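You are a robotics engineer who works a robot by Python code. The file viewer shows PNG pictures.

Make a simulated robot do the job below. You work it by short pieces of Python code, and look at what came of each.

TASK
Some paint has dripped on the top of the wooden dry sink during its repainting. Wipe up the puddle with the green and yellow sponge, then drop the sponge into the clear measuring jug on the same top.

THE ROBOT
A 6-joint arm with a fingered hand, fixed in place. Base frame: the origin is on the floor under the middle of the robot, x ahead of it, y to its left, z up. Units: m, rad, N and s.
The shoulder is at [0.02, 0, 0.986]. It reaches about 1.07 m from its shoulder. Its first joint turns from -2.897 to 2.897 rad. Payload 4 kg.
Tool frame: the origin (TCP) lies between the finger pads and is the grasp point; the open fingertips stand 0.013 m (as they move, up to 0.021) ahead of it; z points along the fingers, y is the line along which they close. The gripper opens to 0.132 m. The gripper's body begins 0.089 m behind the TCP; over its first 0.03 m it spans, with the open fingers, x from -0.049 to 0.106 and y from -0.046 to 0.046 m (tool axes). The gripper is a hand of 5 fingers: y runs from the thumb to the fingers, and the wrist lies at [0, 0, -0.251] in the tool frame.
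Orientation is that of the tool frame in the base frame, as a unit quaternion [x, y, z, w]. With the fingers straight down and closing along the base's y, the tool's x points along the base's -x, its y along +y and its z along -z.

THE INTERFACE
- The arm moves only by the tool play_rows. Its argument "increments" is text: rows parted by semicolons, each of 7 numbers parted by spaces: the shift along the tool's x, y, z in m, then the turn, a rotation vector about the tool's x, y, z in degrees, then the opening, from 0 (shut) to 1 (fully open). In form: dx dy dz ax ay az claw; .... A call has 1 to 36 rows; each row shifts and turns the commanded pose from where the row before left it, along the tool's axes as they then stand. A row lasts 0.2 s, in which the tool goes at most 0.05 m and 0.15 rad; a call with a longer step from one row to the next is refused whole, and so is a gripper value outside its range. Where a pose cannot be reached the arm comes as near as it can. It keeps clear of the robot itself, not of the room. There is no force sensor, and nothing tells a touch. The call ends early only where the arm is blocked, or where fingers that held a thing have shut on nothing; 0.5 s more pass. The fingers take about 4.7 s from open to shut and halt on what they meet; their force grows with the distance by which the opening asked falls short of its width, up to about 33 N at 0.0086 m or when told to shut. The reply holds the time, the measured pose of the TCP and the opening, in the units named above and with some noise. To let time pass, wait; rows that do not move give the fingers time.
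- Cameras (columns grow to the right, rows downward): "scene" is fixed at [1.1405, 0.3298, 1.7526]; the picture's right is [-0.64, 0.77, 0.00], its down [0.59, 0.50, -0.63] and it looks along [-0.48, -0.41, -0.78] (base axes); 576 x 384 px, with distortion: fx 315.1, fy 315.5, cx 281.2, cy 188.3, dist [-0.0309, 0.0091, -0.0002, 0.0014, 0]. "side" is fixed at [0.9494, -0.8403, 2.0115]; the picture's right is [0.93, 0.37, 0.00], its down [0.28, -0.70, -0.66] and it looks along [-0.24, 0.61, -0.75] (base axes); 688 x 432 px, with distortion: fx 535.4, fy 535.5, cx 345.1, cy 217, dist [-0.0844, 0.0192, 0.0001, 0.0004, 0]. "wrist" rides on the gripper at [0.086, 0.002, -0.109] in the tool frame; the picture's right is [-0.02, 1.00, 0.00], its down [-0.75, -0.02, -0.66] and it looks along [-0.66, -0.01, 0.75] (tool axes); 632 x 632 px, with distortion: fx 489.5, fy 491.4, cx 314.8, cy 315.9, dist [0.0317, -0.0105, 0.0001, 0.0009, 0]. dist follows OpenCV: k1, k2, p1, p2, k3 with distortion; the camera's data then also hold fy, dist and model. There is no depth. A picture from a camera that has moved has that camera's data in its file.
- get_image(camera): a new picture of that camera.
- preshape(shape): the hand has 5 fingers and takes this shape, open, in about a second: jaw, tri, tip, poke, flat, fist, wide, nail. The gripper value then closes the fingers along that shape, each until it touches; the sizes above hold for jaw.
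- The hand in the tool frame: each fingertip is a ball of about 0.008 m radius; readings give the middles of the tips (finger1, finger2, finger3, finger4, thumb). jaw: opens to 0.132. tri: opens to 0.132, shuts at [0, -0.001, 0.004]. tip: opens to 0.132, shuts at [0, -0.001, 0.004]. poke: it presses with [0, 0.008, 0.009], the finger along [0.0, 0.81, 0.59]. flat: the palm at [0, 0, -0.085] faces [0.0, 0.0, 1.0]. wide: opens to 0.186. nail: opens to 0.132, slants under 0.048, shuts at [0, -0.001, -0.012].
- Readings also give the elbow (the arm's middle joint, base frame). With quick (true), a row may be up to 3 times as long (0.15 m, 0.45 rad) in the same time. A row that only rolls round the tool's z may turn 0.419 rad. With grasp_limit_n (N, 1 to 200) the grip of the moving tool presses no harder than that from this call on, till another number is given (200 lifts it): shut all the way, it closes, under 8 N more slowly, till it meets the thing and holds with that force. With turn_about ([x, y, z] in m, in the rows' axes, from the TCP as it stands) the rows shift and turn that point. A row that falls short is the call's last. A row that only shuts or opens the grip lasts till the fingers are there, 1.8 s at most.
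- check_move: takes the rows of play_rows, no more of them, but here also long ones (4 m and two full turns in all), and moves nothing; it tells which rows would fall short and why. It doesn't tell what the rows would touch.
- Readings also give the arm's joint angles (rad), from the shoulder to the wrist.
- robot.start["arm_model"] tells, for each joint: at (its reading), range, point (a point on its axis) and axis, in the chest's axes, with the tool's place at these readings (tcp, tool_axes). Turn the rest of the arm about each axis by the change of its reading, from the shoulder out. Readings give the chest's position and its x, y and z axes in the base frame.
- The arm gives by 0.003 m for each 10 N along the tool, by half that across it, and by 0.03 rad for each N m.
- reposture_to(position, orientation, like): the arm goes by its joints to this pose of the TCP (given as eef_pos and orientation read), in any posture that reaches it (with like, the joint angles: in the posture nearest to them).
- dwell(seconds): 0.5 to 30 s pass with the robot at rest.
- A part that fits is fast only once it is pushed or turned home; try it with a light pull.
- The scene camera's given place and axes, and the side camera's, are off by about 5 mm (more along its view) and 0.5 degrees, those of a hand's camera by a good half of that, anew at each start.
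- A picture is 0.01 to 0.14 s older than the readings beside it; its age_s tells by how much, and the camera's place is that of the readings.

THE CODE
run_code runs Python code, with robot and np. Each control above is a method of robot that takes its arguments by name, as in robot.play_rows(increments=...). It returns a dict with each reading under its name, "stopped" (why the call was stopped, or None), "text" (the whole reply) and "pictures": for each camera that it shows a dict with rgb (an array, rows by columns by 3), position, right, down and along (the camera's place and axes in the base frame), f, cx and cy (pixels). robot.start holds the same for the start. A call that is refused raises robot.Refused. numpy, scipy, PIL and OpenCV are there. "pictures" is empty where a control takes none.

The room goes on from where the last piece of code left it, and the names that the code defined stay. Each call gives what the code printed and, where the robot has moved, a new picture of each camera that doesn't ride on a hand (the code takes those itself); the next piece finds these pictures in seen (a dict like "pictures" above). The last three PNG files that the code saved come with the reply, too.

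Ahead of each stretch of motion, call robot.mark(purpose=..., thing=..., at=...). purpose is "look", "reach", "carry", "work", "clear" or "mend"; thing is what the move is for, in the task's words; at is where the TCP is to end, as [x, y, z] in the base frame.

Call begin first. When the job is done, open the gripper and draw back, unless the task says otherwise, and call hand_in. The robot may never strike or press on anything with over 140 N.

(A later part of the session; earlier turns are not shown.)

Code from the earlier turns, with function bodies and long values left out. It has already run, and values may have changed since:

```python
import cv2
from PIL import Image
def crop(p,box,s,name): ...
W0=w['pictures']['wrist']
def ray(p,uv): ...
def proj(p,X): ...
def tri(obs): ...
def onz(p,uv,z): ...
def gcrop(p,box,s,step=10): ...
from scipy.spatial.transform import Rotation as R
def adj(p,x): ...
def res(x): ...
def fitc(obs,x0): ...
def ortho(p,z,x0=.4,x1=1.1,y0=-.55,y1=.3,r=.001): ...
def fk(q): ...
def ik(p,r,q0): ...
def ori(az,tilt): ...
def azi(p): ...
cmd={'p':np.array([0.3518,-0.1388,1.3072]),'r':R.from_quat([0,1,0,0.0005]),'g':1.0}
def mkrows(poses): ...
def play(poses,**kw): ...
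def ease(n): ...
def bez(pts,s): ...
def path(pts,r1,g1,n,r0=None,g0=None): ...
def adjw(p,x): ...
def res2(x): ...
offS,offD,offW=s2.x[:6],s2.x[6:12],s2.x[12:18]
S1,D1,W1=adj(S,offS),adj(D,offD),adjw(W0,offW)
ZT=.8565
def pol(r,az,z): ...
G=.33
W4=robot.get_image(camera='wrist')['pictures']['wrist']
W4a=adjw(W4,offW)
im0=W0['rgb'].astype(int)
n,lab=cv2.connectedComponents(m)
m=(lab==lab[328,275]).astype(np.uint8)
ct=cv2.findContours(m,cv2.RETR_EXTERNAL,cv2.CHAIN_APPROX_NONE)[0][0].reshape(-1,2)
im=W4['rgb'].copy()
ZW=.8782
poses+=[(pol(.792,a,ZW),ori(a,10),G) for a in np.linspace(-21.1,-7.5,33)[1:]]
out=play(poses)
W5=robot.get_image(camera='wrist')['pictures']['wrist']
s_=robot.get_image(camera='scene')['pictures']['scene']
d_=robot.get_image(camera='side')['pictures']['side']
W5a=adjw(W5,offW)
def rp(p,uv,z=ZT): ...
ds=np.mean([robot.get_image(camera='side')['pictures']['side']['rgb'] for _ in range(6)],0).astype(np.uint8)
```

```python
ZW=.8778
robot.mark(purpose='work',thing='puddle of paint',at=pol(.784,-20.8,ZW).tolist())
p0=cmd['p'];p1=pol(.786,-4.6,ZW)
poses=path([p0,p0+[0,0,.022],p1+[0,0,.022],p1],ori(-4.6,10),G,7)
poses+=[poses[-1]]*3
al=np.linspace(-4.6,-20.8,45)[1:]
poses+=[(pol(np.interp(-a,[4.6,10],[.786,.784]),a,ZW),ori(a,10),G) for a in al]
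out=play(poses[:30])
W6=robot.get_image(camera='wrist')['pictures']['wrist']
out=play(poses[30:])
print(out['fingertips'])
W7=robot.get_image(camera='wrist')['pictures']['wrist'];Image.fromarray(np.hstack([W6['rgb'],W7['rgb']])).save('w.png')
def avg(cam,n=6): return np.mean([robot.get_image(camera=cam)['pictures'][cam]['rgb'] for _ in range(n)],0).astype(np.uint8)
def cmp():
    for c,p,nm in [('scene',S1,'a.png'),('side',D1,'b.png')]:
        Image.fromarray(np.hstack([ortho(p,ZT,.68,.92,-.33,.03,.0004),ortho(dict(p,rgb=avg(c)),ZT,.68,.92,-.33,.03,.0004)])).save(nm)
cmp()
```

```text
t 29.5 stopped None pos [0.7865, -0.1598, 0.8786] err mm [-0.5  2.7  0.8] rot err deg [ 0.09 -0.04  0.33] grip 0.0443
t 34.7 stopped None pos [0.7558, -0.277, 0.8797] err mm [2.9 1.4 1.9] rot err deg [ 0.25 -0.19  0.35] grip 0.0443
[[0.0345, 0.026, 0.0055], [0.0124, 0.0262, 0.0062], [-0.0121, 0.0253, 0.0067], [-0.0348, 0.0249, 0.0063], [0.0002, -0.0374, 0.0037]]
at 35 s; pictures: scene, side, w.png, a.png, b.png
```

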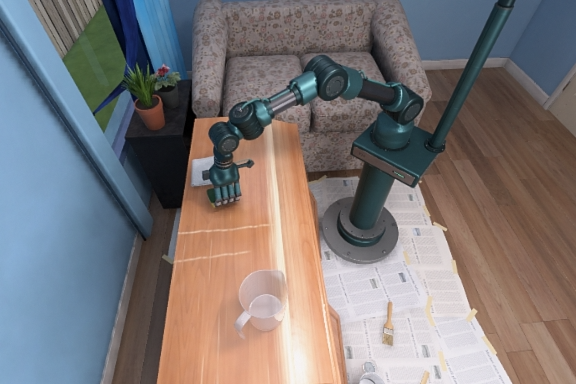

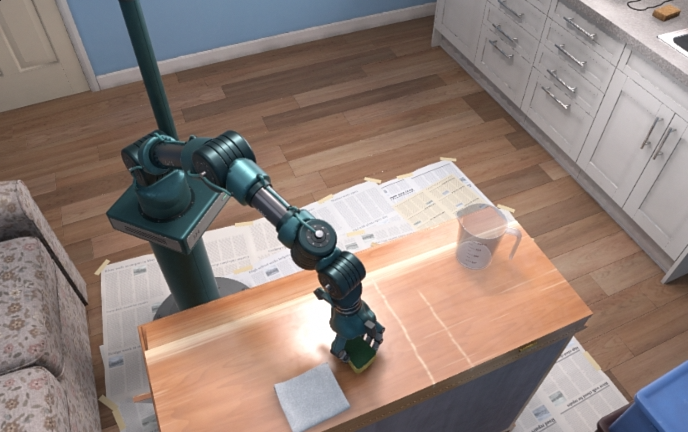

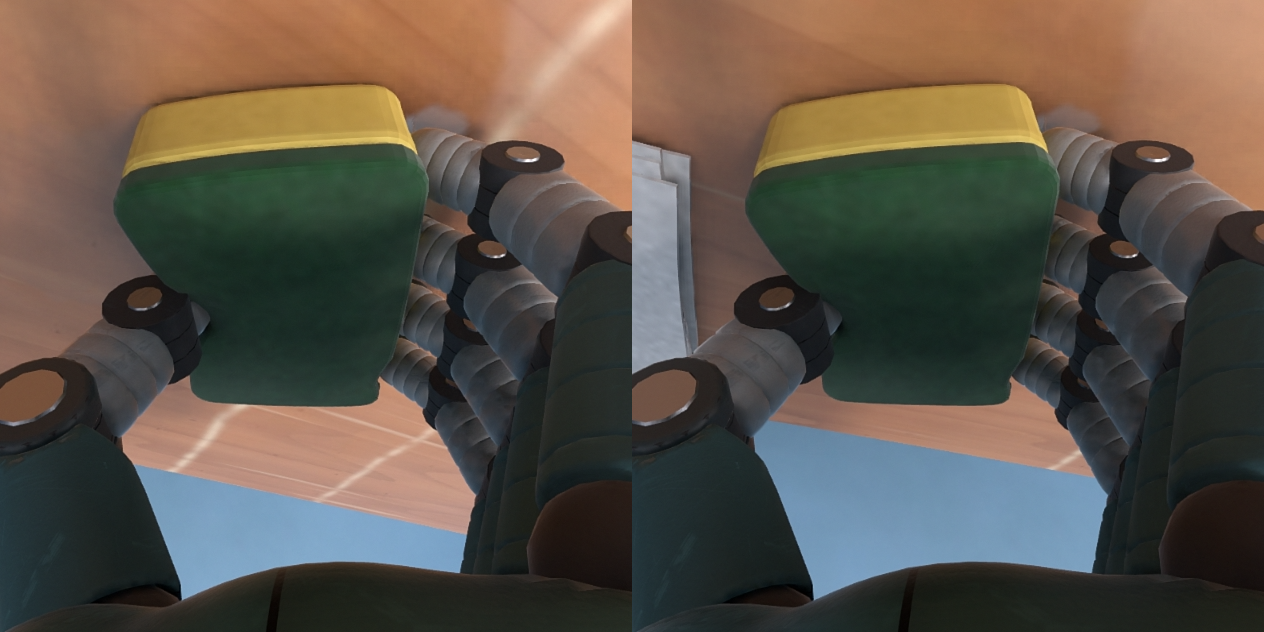

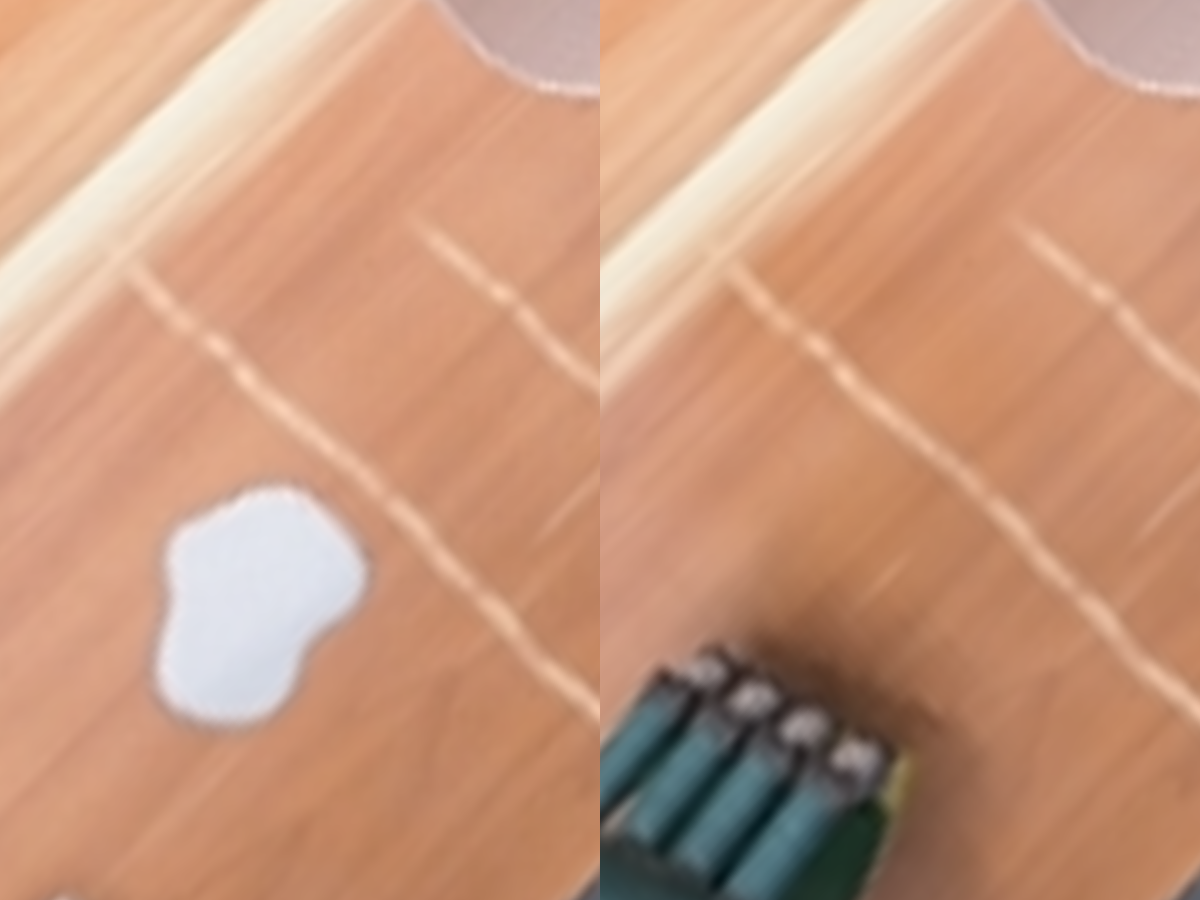

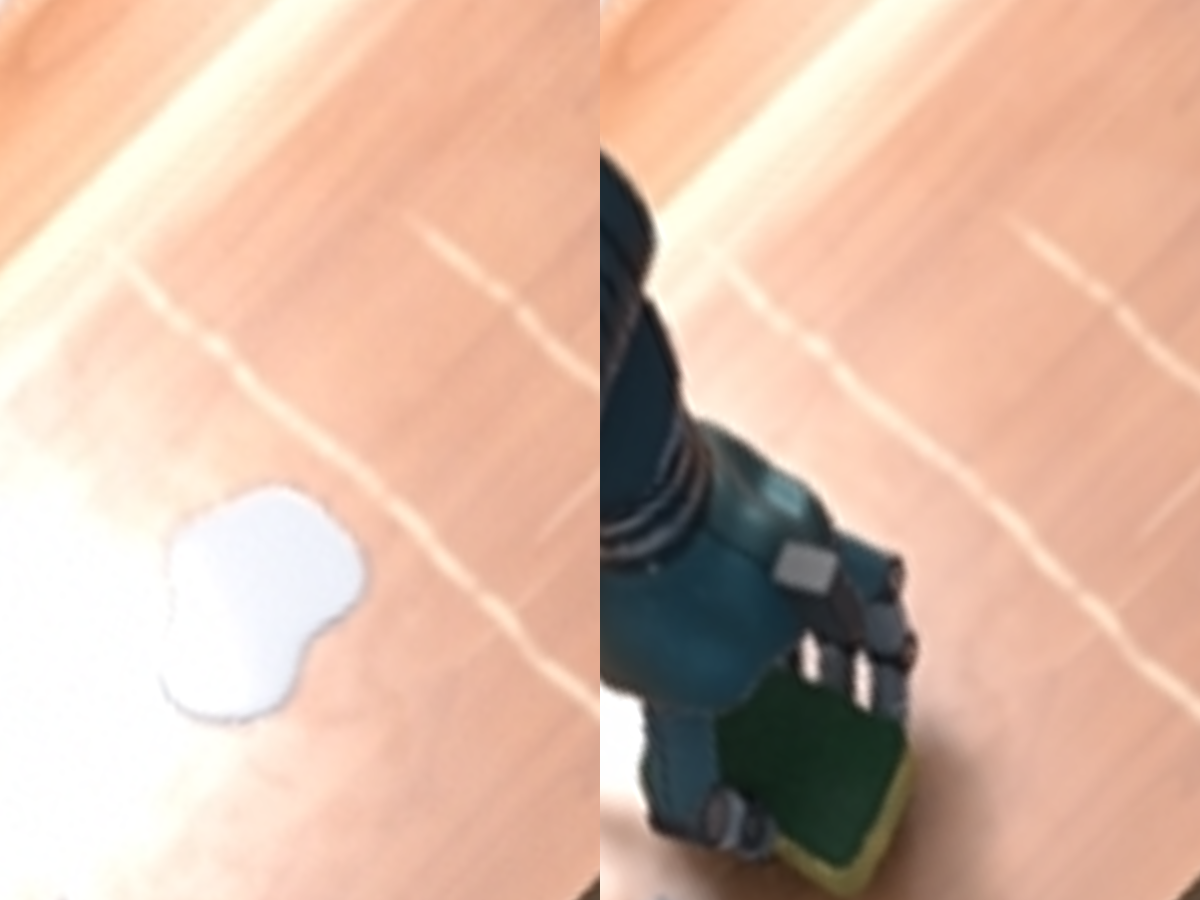

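```python
def sync(out):
    cmd['p']=np.array(out['eef_pos'],float);cmd['r']=R.from_quat(out['orientation'])
sync(out)
ZW=.8785
robot.mark(purpose='work',thing='puddle of paint',at=pol(.799,-6,ZW).tolist())
a0=azi(cmd['p']);r0=np.hypot(cmd['p'][0]-.02,cmd['p'][1])
al=np.linspace(a0,-6,31)[1:]
poses=[(pol(np.interp(a,[a0,a0+2.5],[r0,.799]),a,ZW),ori(a,10),G) for a in al]
out=play(poses)
print(out['fingertips'])
W8=robot.get_image(camera='wrist')['pictures']['wrist'];Image.fromarray(W8['rgb']).resize((1264,1264),Image.BICUBIC).save('w.png')
cmp()
```

```text
t 41.2 stopped None pos [0.8149, -0.0853, 0.8779] err mm [ 0.3 -1.8 -0.6] rot err deg [-0.26  0.36 -0.01] grip 0.0434
[[0.0342, 0.0215, 0.0048], [0.0118, 0.0239, 0.0045], [-0.0119, 0.0252, 0.0047], [-0.0356, 0.0233, 0.0052], [0.0008, -0.0368, 0.0034]]
at 41 s; pictures: scene, side, w.png, a.png, b.png
```

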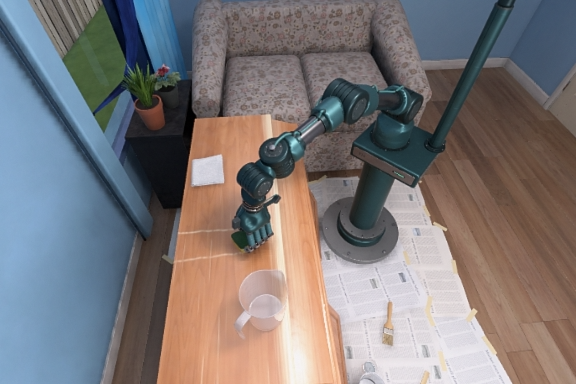

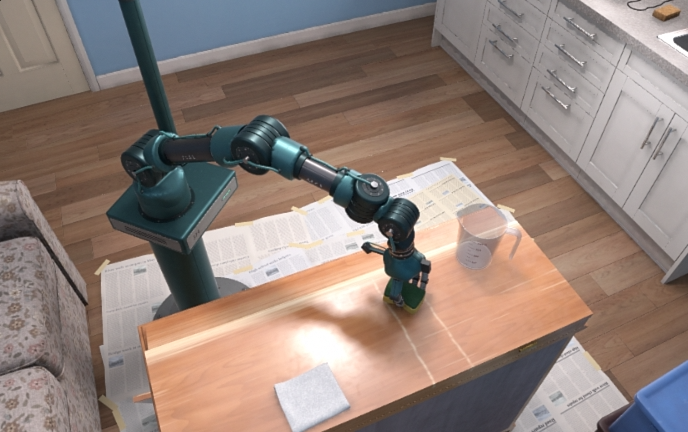

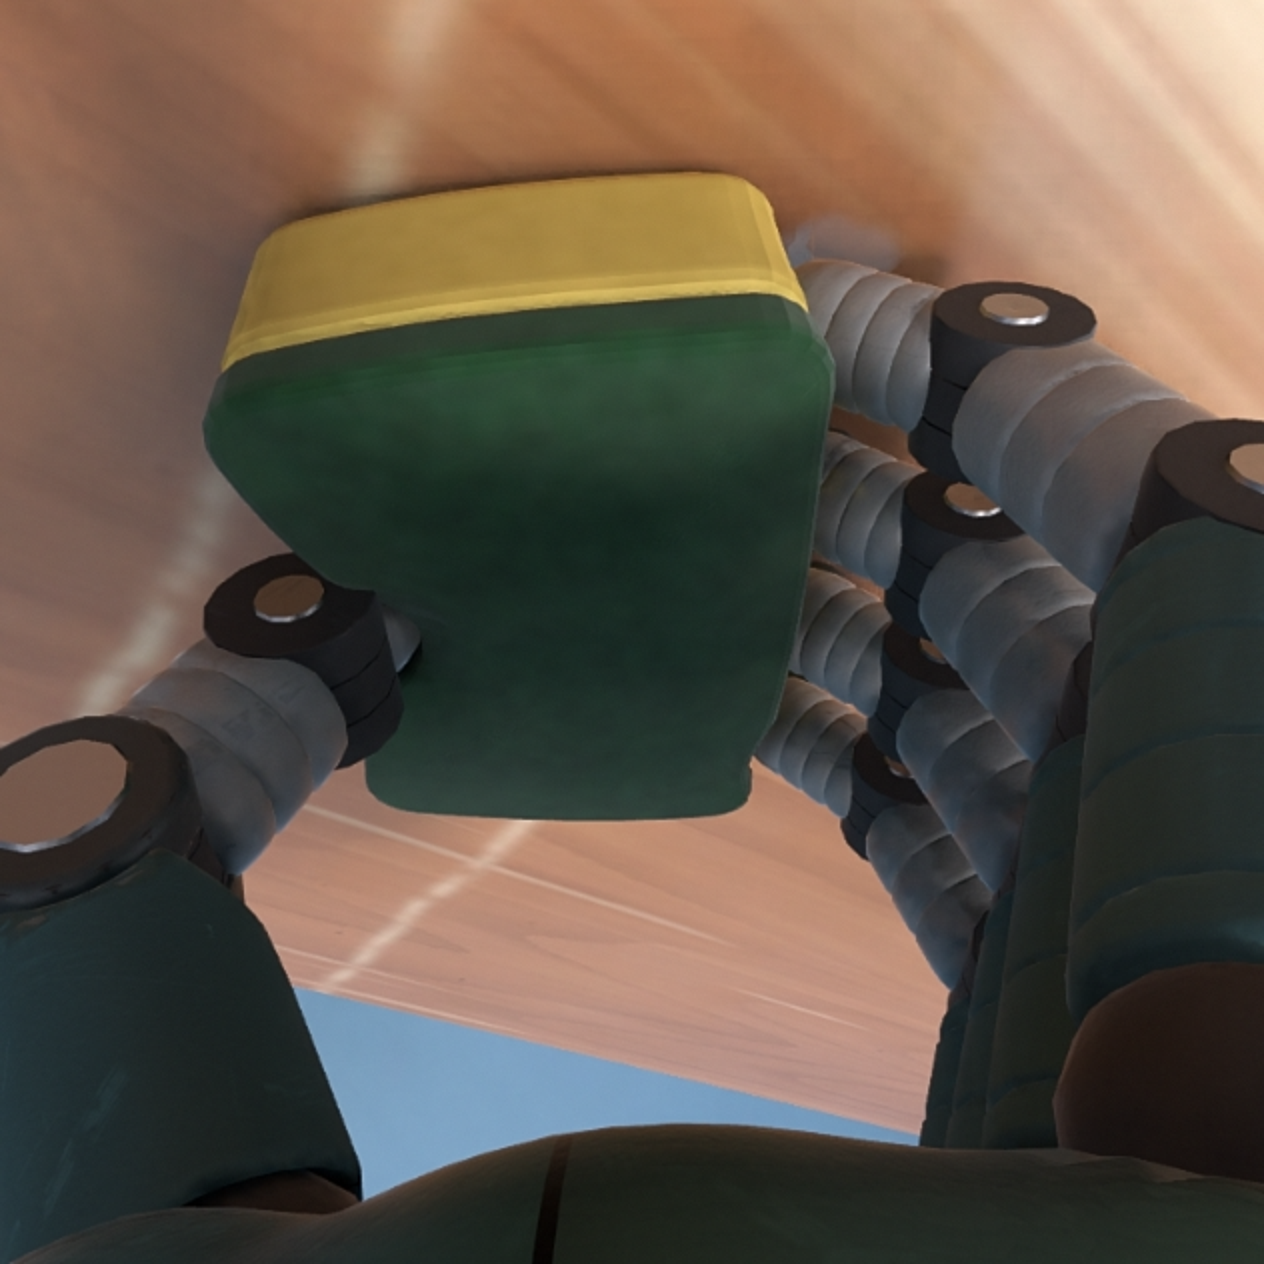

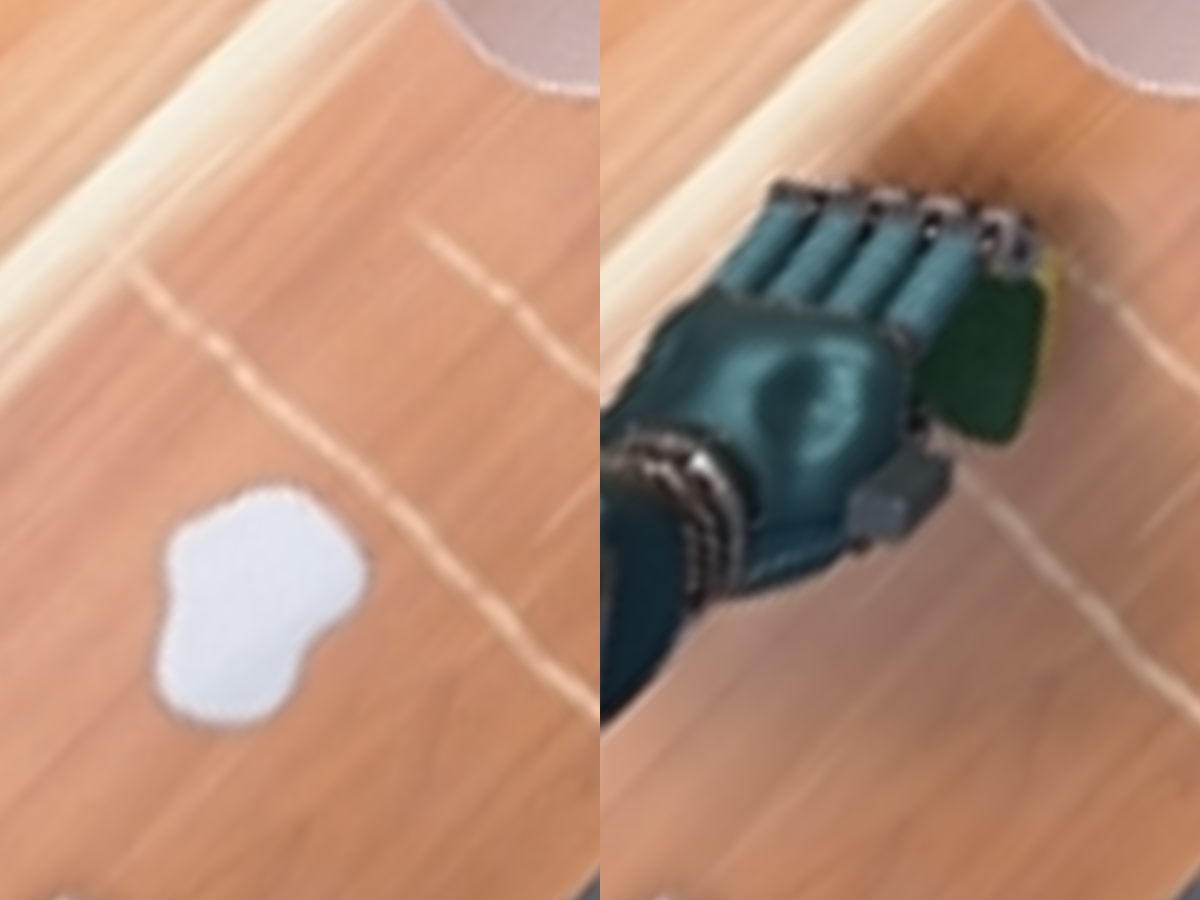

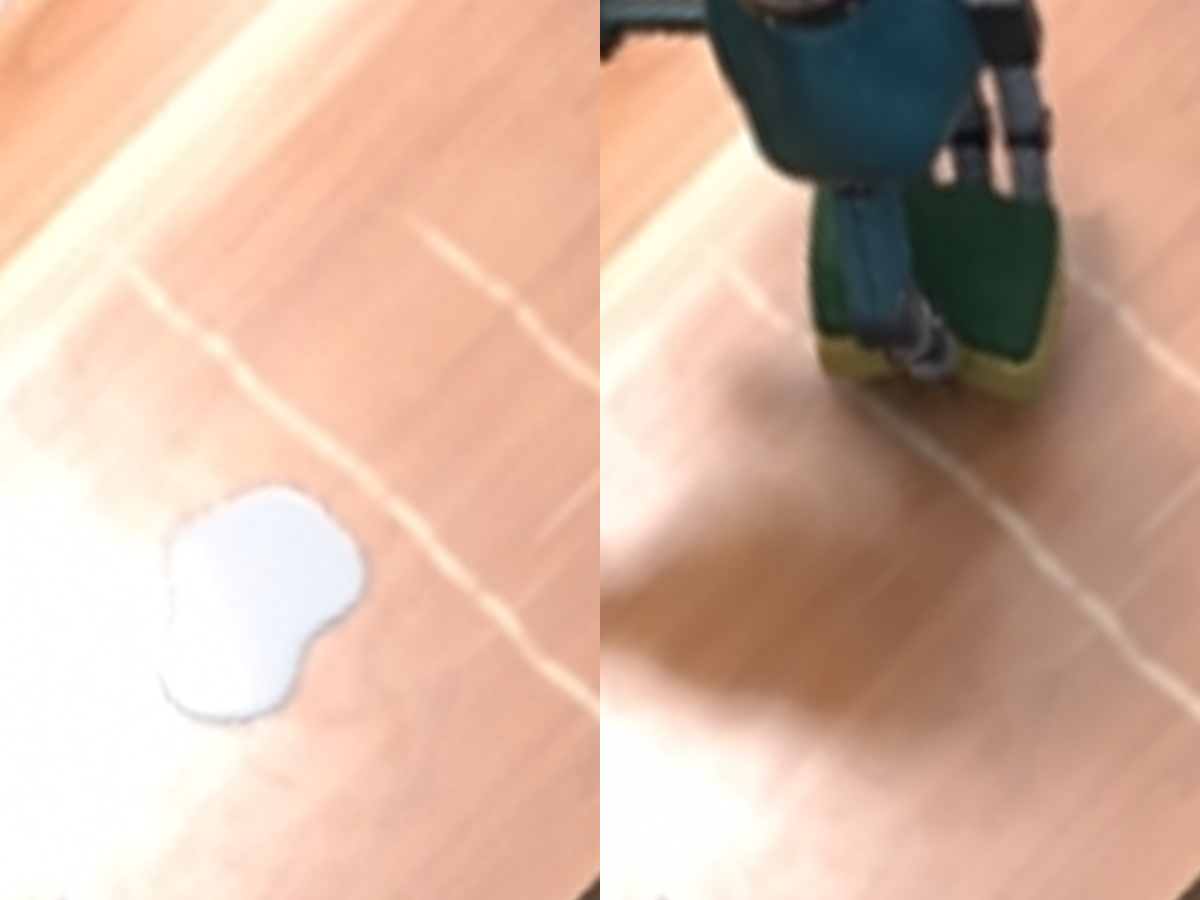

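```python
sync(out)
JC=np.array([.9531,.106]);ZR=1.002
sp,e=tri([(S1,np.array([281,271.5])),(D1,np.array([456,214])),(W1,np.array([492,444.5]))]);print(sp,e,np.linalg.norm(sp[:2]-JC))
RJ=ori(azi(JC),85)
sc=np.array([.0015,-.005,.009])
PJ=np.r_[JC,0]-RJ.apply(sc);PJ[2]=1.062
RJ=ori(azi(PJ),85)
p0=cmd['p']
poses=path([p0,p0+[0,0,.2],PJ+[-.07,-.12,.07],PJ+[0,0,.06],PJ],RJ,G,22)
def box(a,b): return np.array(np.meshgrid(*[np.linspace(x,y,7) for x,y in zip(a,b)])).reshape(3,-1).T
parts={'fing':box([-.047,-.075,-.09],[.047,.07,.013]),'body':box([-.05,-.046,-.14],[.11,.046,-.089]),'sponge':R.from_euler('y',10,degrees=True).apply(box([-.048,-.033,-.016],[.048,.033,.016]))+[.0015,-.011,.009]}
th=np.linspace(0,2*np.pi,60)
J=np.vstack([np.c_[JC[0]+r*np.cos(th),JC[1]+r*np.sin(th),np.full(60,z)] for r,z in zip(np.linspace(.05,.06,12),np.linspace(ZT,ZR,12))]+[sp])
from scipy.spatial import cKDTree
T=cKDTree(J)
for P,Rr,g in poses[::2]+poses[-1:]:
    print(P.round(3),{k:(round(T.query(Rr.apply(v)+P)[0].min(),3),round((Rr.apply(v)+P)[:,2].min()-ZT,3)) for k,v in parts.items()})
print(robot.check_move(increments=mkrows(poses))['text'])
```

```text
[0.88296243 0.10450665 0.99991755] [array([ 0.3, -0.2]), array([ 0.5, -0.4]), array([-1. , -0.6])] 0.07015346929490472
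[ 0.815 -0.085  0.883] {'fing': (np.float64(0.1), np.float64(0.005)), 'body': (np.float64(0.12), np.float64(0.094)), 'sponge': (np.float64(0.143), np.float64(0.001))}
[ 0.816 -0.084  0.916] {'fing': (np.float64(0.095), np.float64(0.036)), 'body': (np.float64(0.122), np.float64(0.121)), 'sponge': (np.float64(0.139), np.float64(0.032))}
[ 0.821 -0.078  0.969] {'fing': (np.float64(0.084), np.float64(0.083)), 'body': (np.float64(0.137), np.float64(0.159)), 'sponge': (np.float64(0.127), np.float64(0.079))}
[ 0.832 -0.062  1.023] {'fing': (np.float64(0.071), np.float64(0.132)), 'body': (np.float64(0.166), np.float64(0.194)), 'sponge': (np.float64(0.103), np.float64(0.127))}
[ 0.852 -0.033  1.068] {'fing': (np.float64(0.08), np.float64(0.17)), 'body': (np.float64(0.183), np.float64(0.215)), 'sponge': (np.float64(0.094), np.float64(0.166))}
[0.877 0.004 1.096] {'fing': (np.float64(0.068), np.float64(0.193)), 'body': (np.float64(0.169), np.float64(0.217)), 'sponge': (np.float64(0.079), np.float64(0.189))}
[0.903 0.044 1.106] {'fing': (np.float64(0.059), np.float64(0.2)), 'body': (np.float64(0.133), np.float64(0.203)), 'sponge': (np.float64(0.055), np.float64(0.195))}
[0.924 0.077 1.101] {'fing': (np.float64(0.05), np.float64(0.194)), 'body': (np.float64(0.093), np.float64(0.177)), 'sponge': (np.float64(0.045), np.float64(0.19))}
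[0.937 0.099 1.088] {'fing': (np.float64(0.037), np.float64(0.182)), 'body': (np.float64(0.061), np.float64(0.148)), 'sponge': (np.float64(0.033), np.float64(0.177))}
[0.943 0.108 1.073] {'fing': (np.float64(0.025), np.float64(0.168)), 'body': (np.float64(0.041), np.float64(0.122)), 'sponge': (np.float64(0.026), np.float64(0.163))}
[0.944 0.11  1.063] {'fing': (np.float64(0.016), np.float64(0.159)), 'body': (np.float64(0.037), np.float64(0.106)), 'sponge': (np.float64(0.021), np.float64(0.154))}
[0.944 0.11  1.062] {'fing': (np.float64(0.015), np.float64(0.158)), 'body': (np.float64(0.035), np.float64(0.104)), 'sponge': (np.float64(0.02), np.float64(0.153))}
every row is in reach
fingertips at the last pose, as now bent (base frame): [[0.942, 0.133, 1.025], [0.945, 0.136, 1.048], [0.946, 0.137, 1.071], [0.948, 0.136, 1.094], [0.951, 0.075, 1.06]]
at 41 s; pictures: scene, side
```

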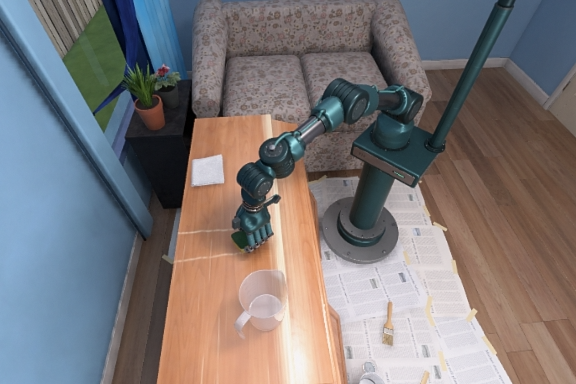

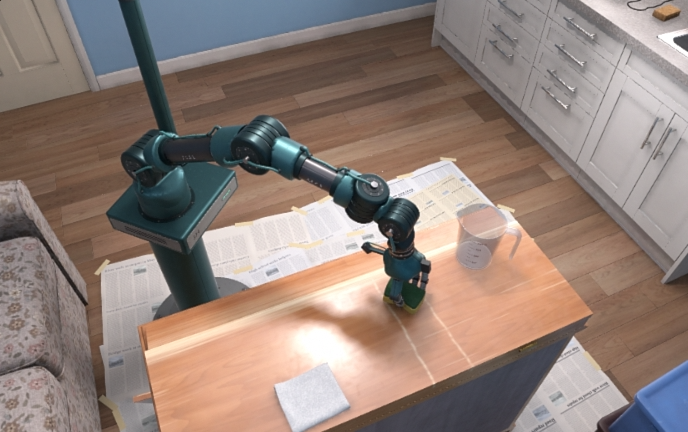

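```python
robot.mark(purpose='carry',thing='green and yellow sponge',at=PJ.tolist())
out=play(poses)
print(out['fingertips'])
W9=robot.get_image(camera='wrist')['pictures']['wrist'];W9a=adjw(W9,offW)
im=W9['rgb'].copy()
for uv in proj(W9a,np.c_[JC[0]+.0587*np.cos(th),JC[1]+.0587*np.sin(th),np.full(60,ZR)]): cv2.circle(im,tuple(int(v) for v in uv),1,(255,0,0),-1)
s_=dict(S1,rgb=avg('scene'));d_=dict(D1,rgb=avg('side'))
A=np.array(gcrop(s_,(215,240,320,345),6));B=np.array(gcrop(d_,(430,165,535,270),6))
Image.fromarray(np.hstack([im[:630],A,B])).save('w.png')
cmp()
```

```text
t 46.2 stopped None pos [0.9427, 0.1115, 1.0601] err mm [-1.1  1.5 -1.9] rot err deg [-0.27 -0.23 -0.21] grip 0.0443
[[0.0347, 0.0261, 0.0061], [0.0122, 0.0258, 0.0051], [-0.012, 0.0263, 0.0066], [-0.0354, 0.0242, 0.0062], [-0.0005, -0.0387, 0.0033]]
at 46 s; pictures: scene, side, w.png, a.png, b.png
```

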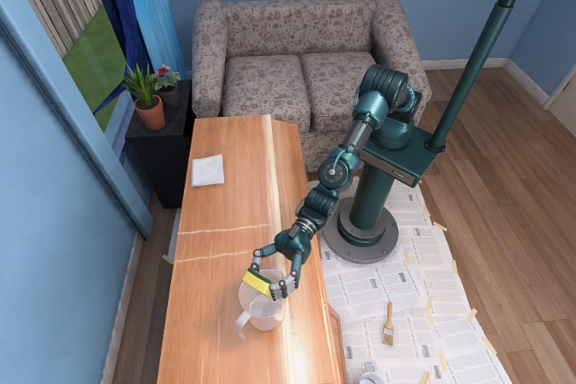

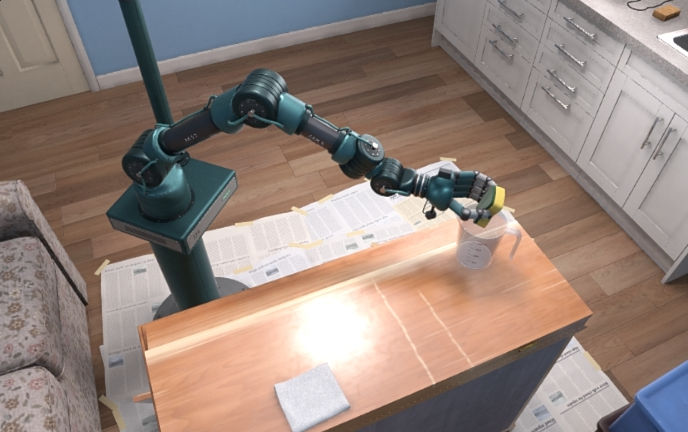

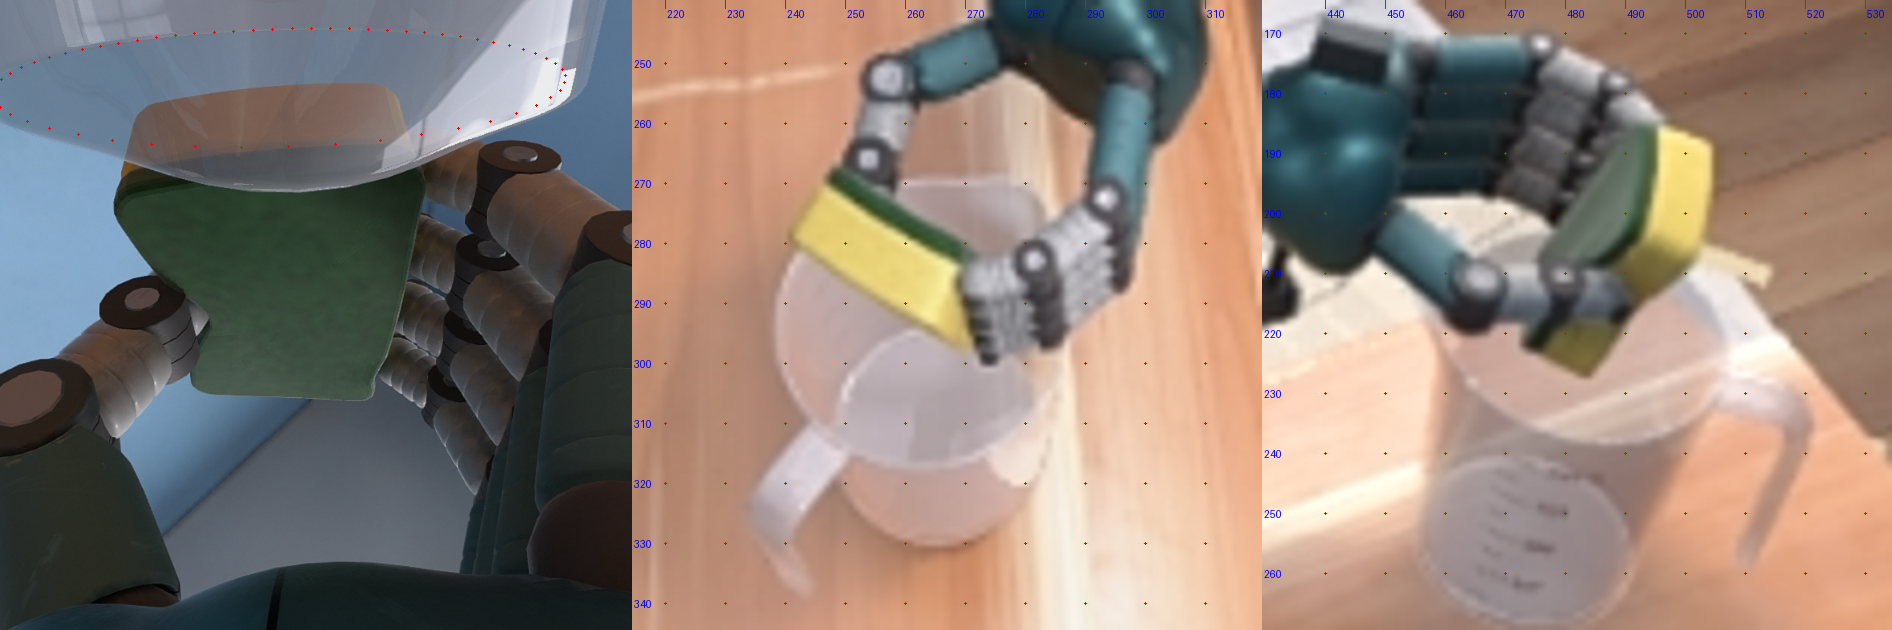

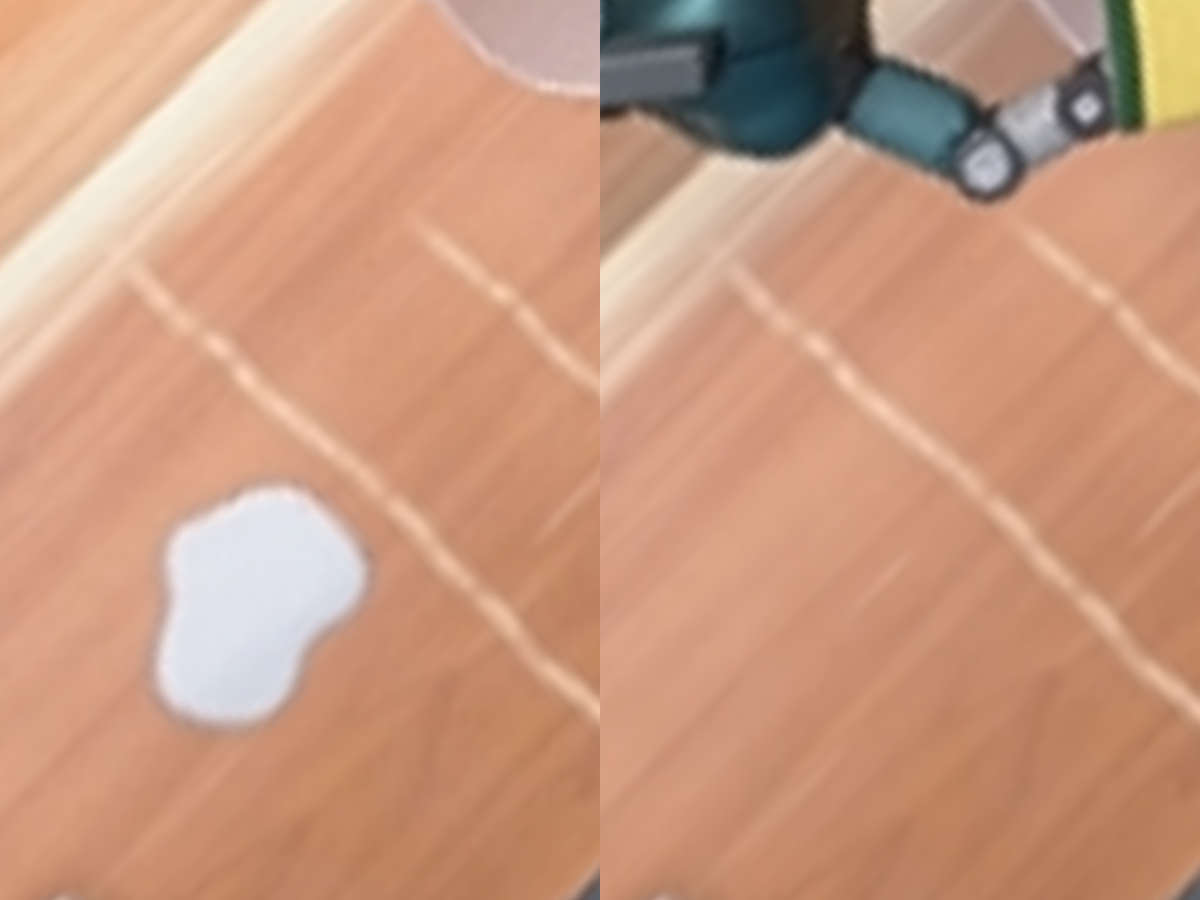

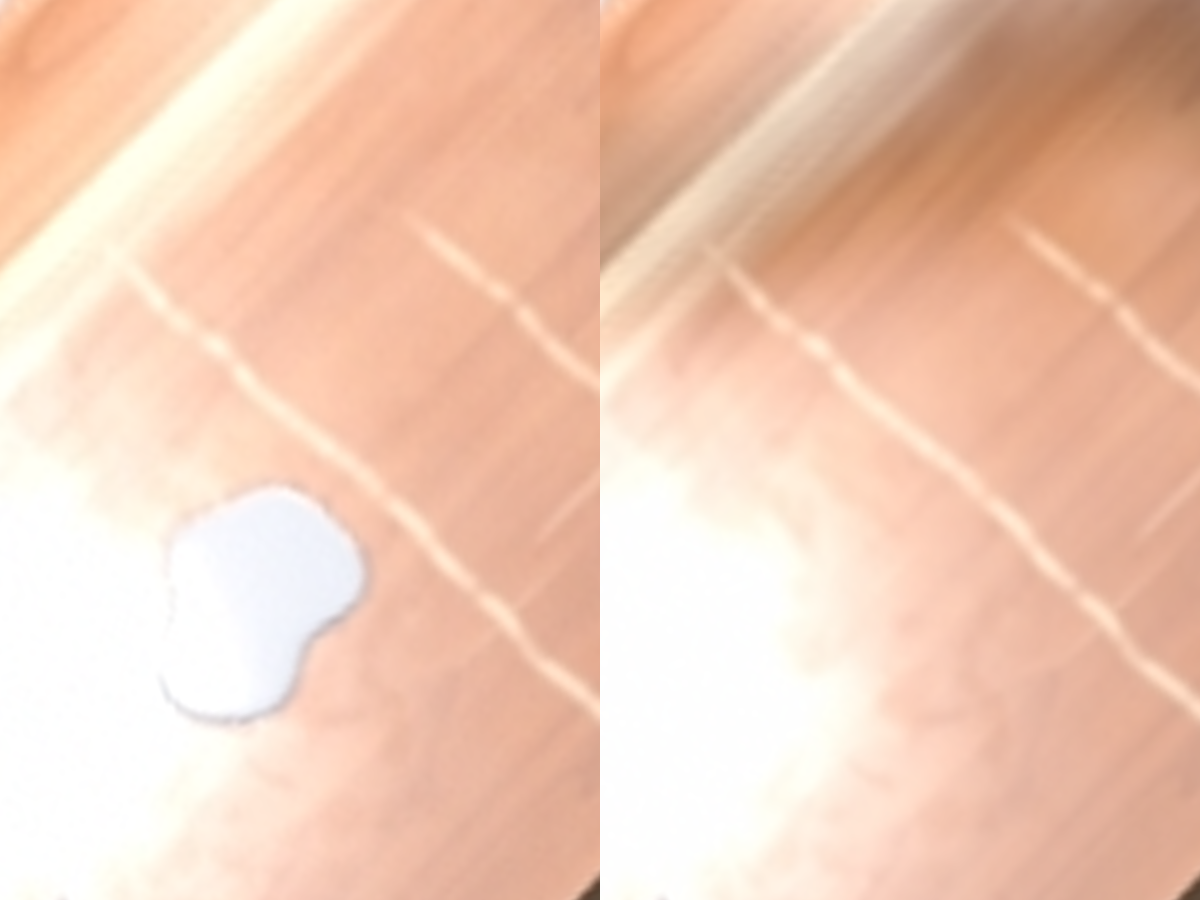

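```python
sync(out)
robot.mark(purpose='clear',thing='green and yellow sponge',at=cmd['p'].tolist())
out=play([(cmd['p'],cmd['r'],.8)])
W10=robot.get_image(camera='wrist')['pictures']['wrist']
s_=dict(S1,rgb=avg('scene',3));d_=dict(D1,rgb=avg('side',3))
A=np.array(gcrop(s_,(215,240,320,345),6));B=np.array(gcrop(d_,(430,175,535,280),6))
Image.fromarray(np.hstack([W10['rgb'][:630],A,B])).save('w.png')
```

```text
t 47.5 stopped None pos [0.9427, 0.1116, 1.0603] err mm [0.  0.1 0.2] rot err deg [ 0.08  0.   -0.08] grip 0.1024
at 48 s; pictures: scene, side, w.png
```

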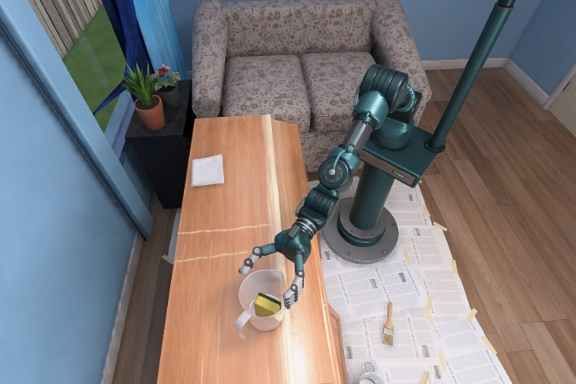

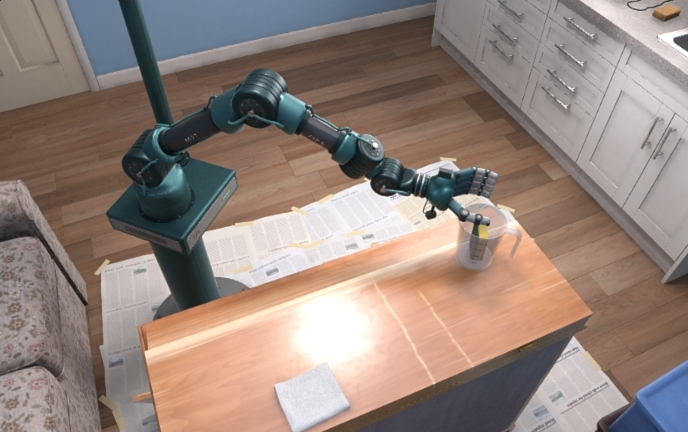

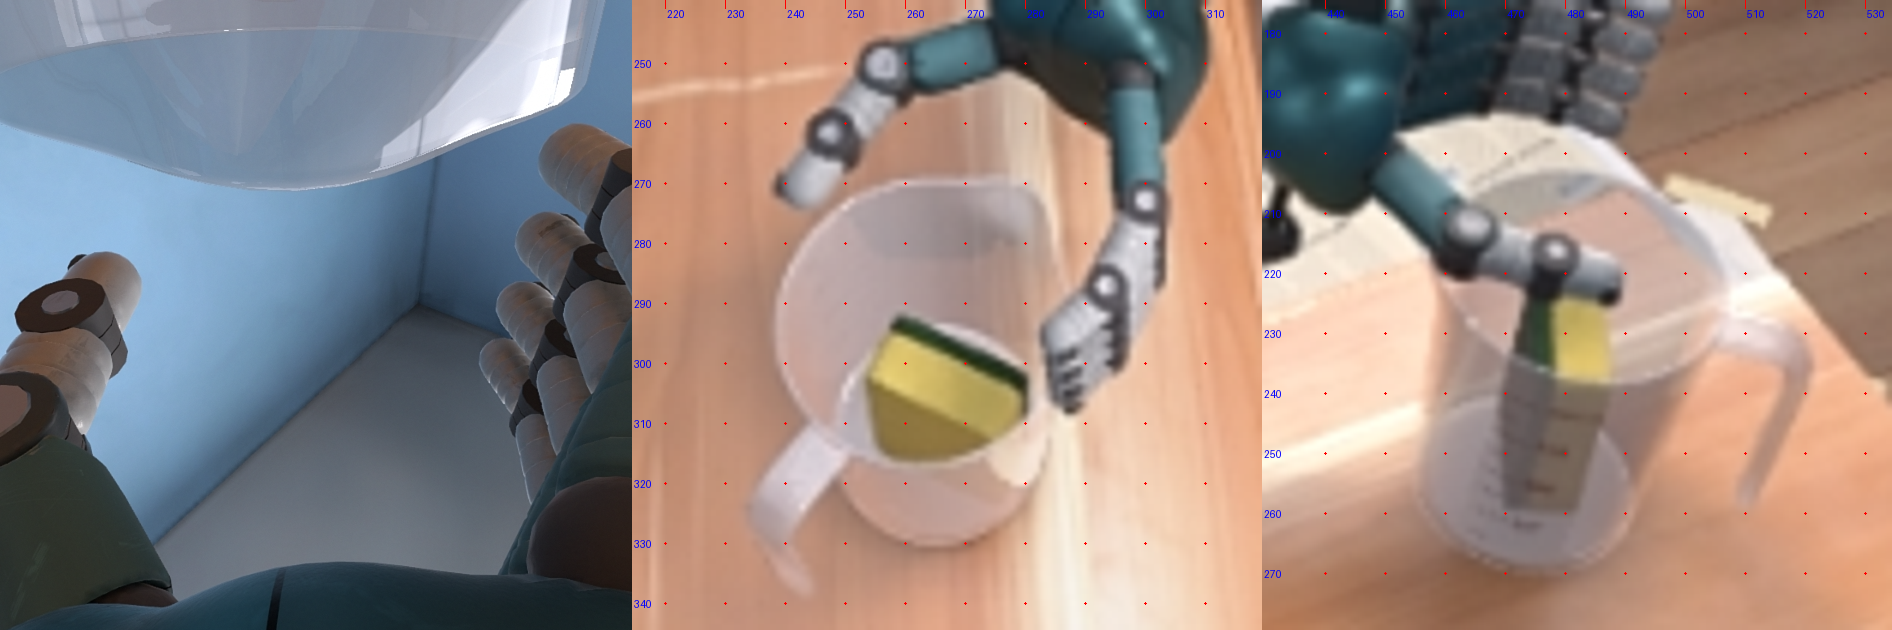

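```python
sync(out)
p0=cmd['p'];a=azi(p0);PE=pol(.77,a,1.18)
poses=path([p0,pol(.89,a,1.14),PE],ori(a,75),1.0,9)
robot.mark(purpose='clear',thing='clear measuring jug',at=PE.tolist())
out=play(poses)
crop(dict(rgb=avg('scene')),(160,110,340,360),5,'a.png')
crop(dict(rgb=avg('side')),(230,180,560,432),4,'b.png')
```

```text
t 49.8 stopped None pos [0.784, 0.0922, 1.1779] err mm [-0.4 -0.3 -2.1] rot err deg [ 0.05 -0.18  0.21] grip 0.1311
at 50 s; pictures: scene, side, a.png, b.png
```

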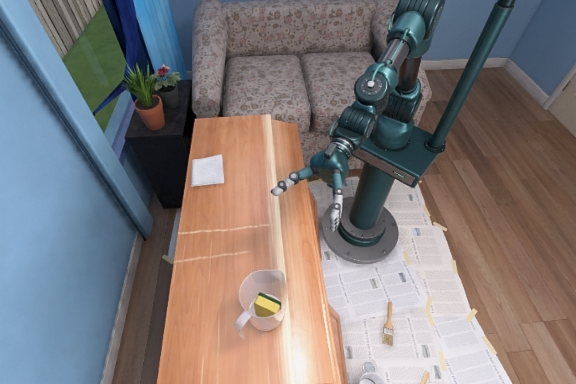

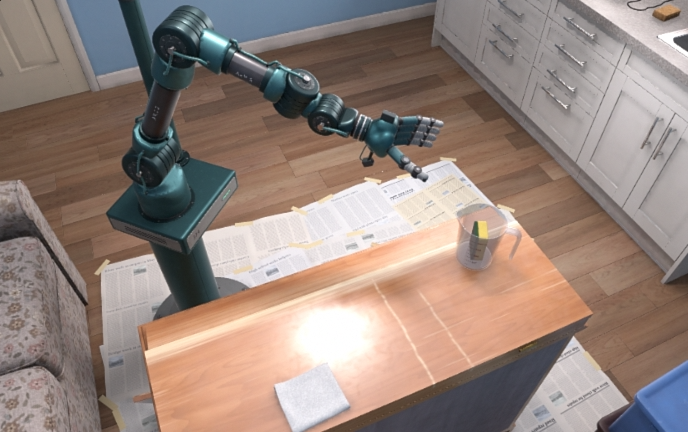

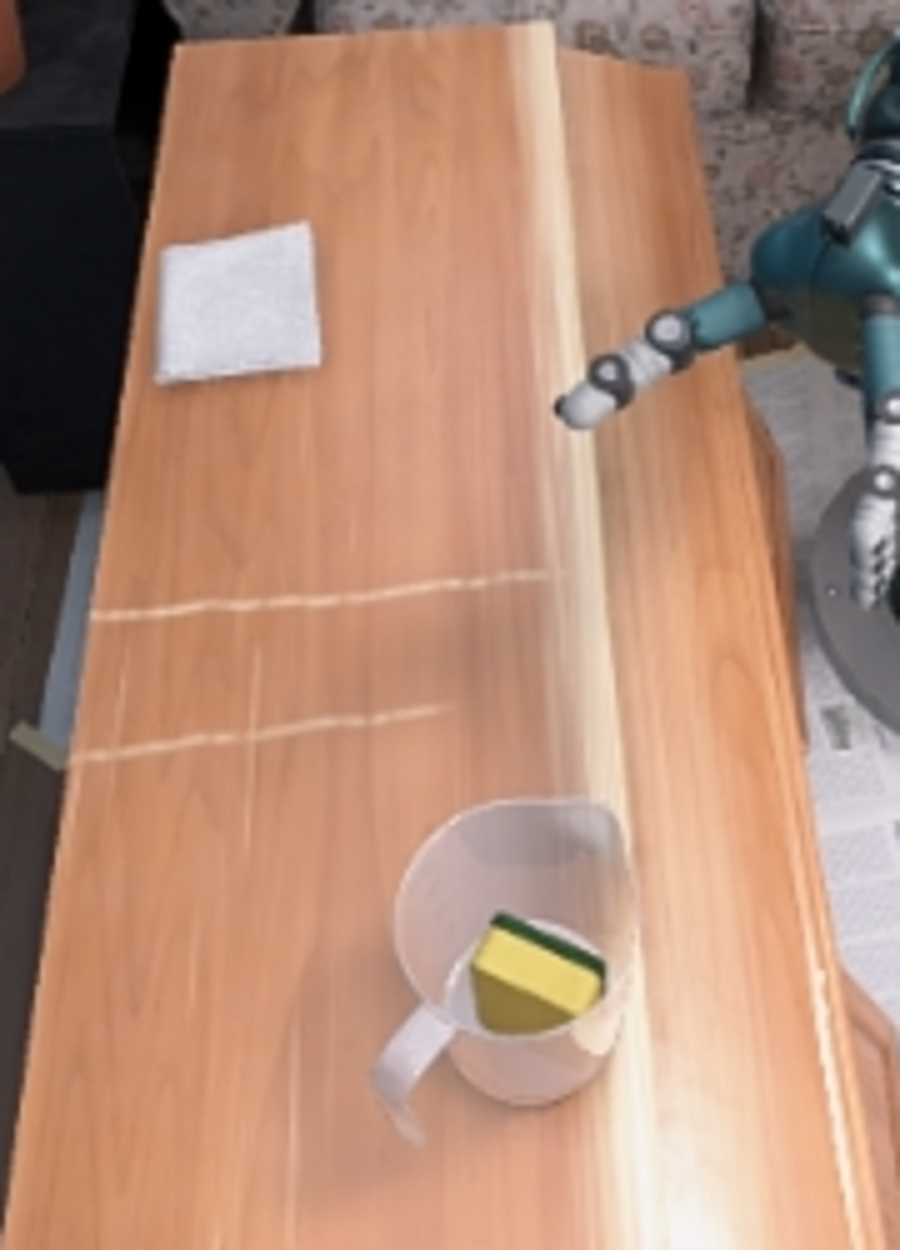

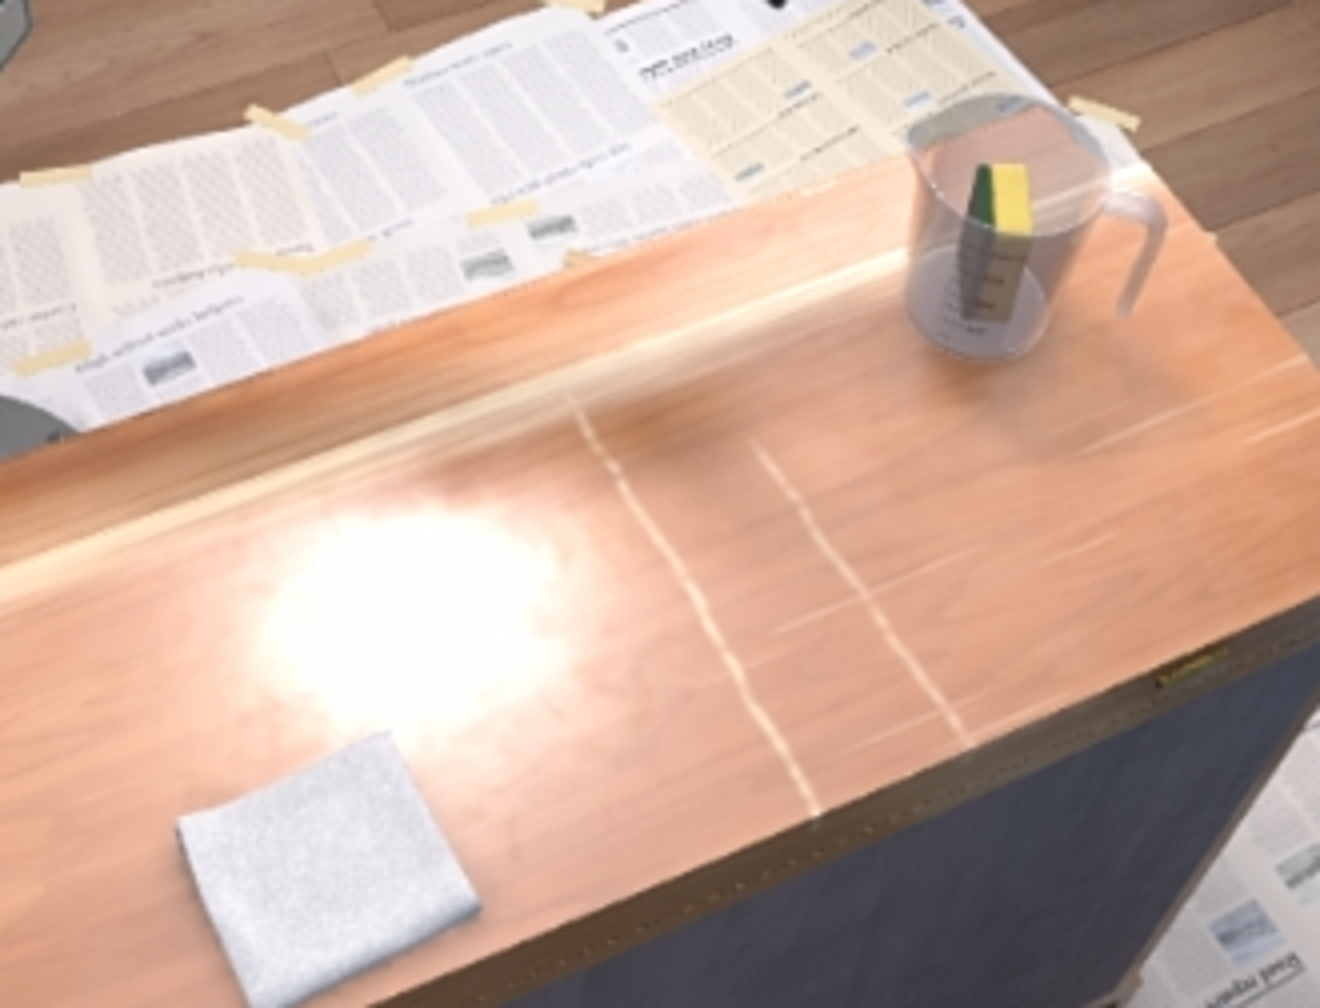

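Request:
hand_in()

```text
Handed in.
```

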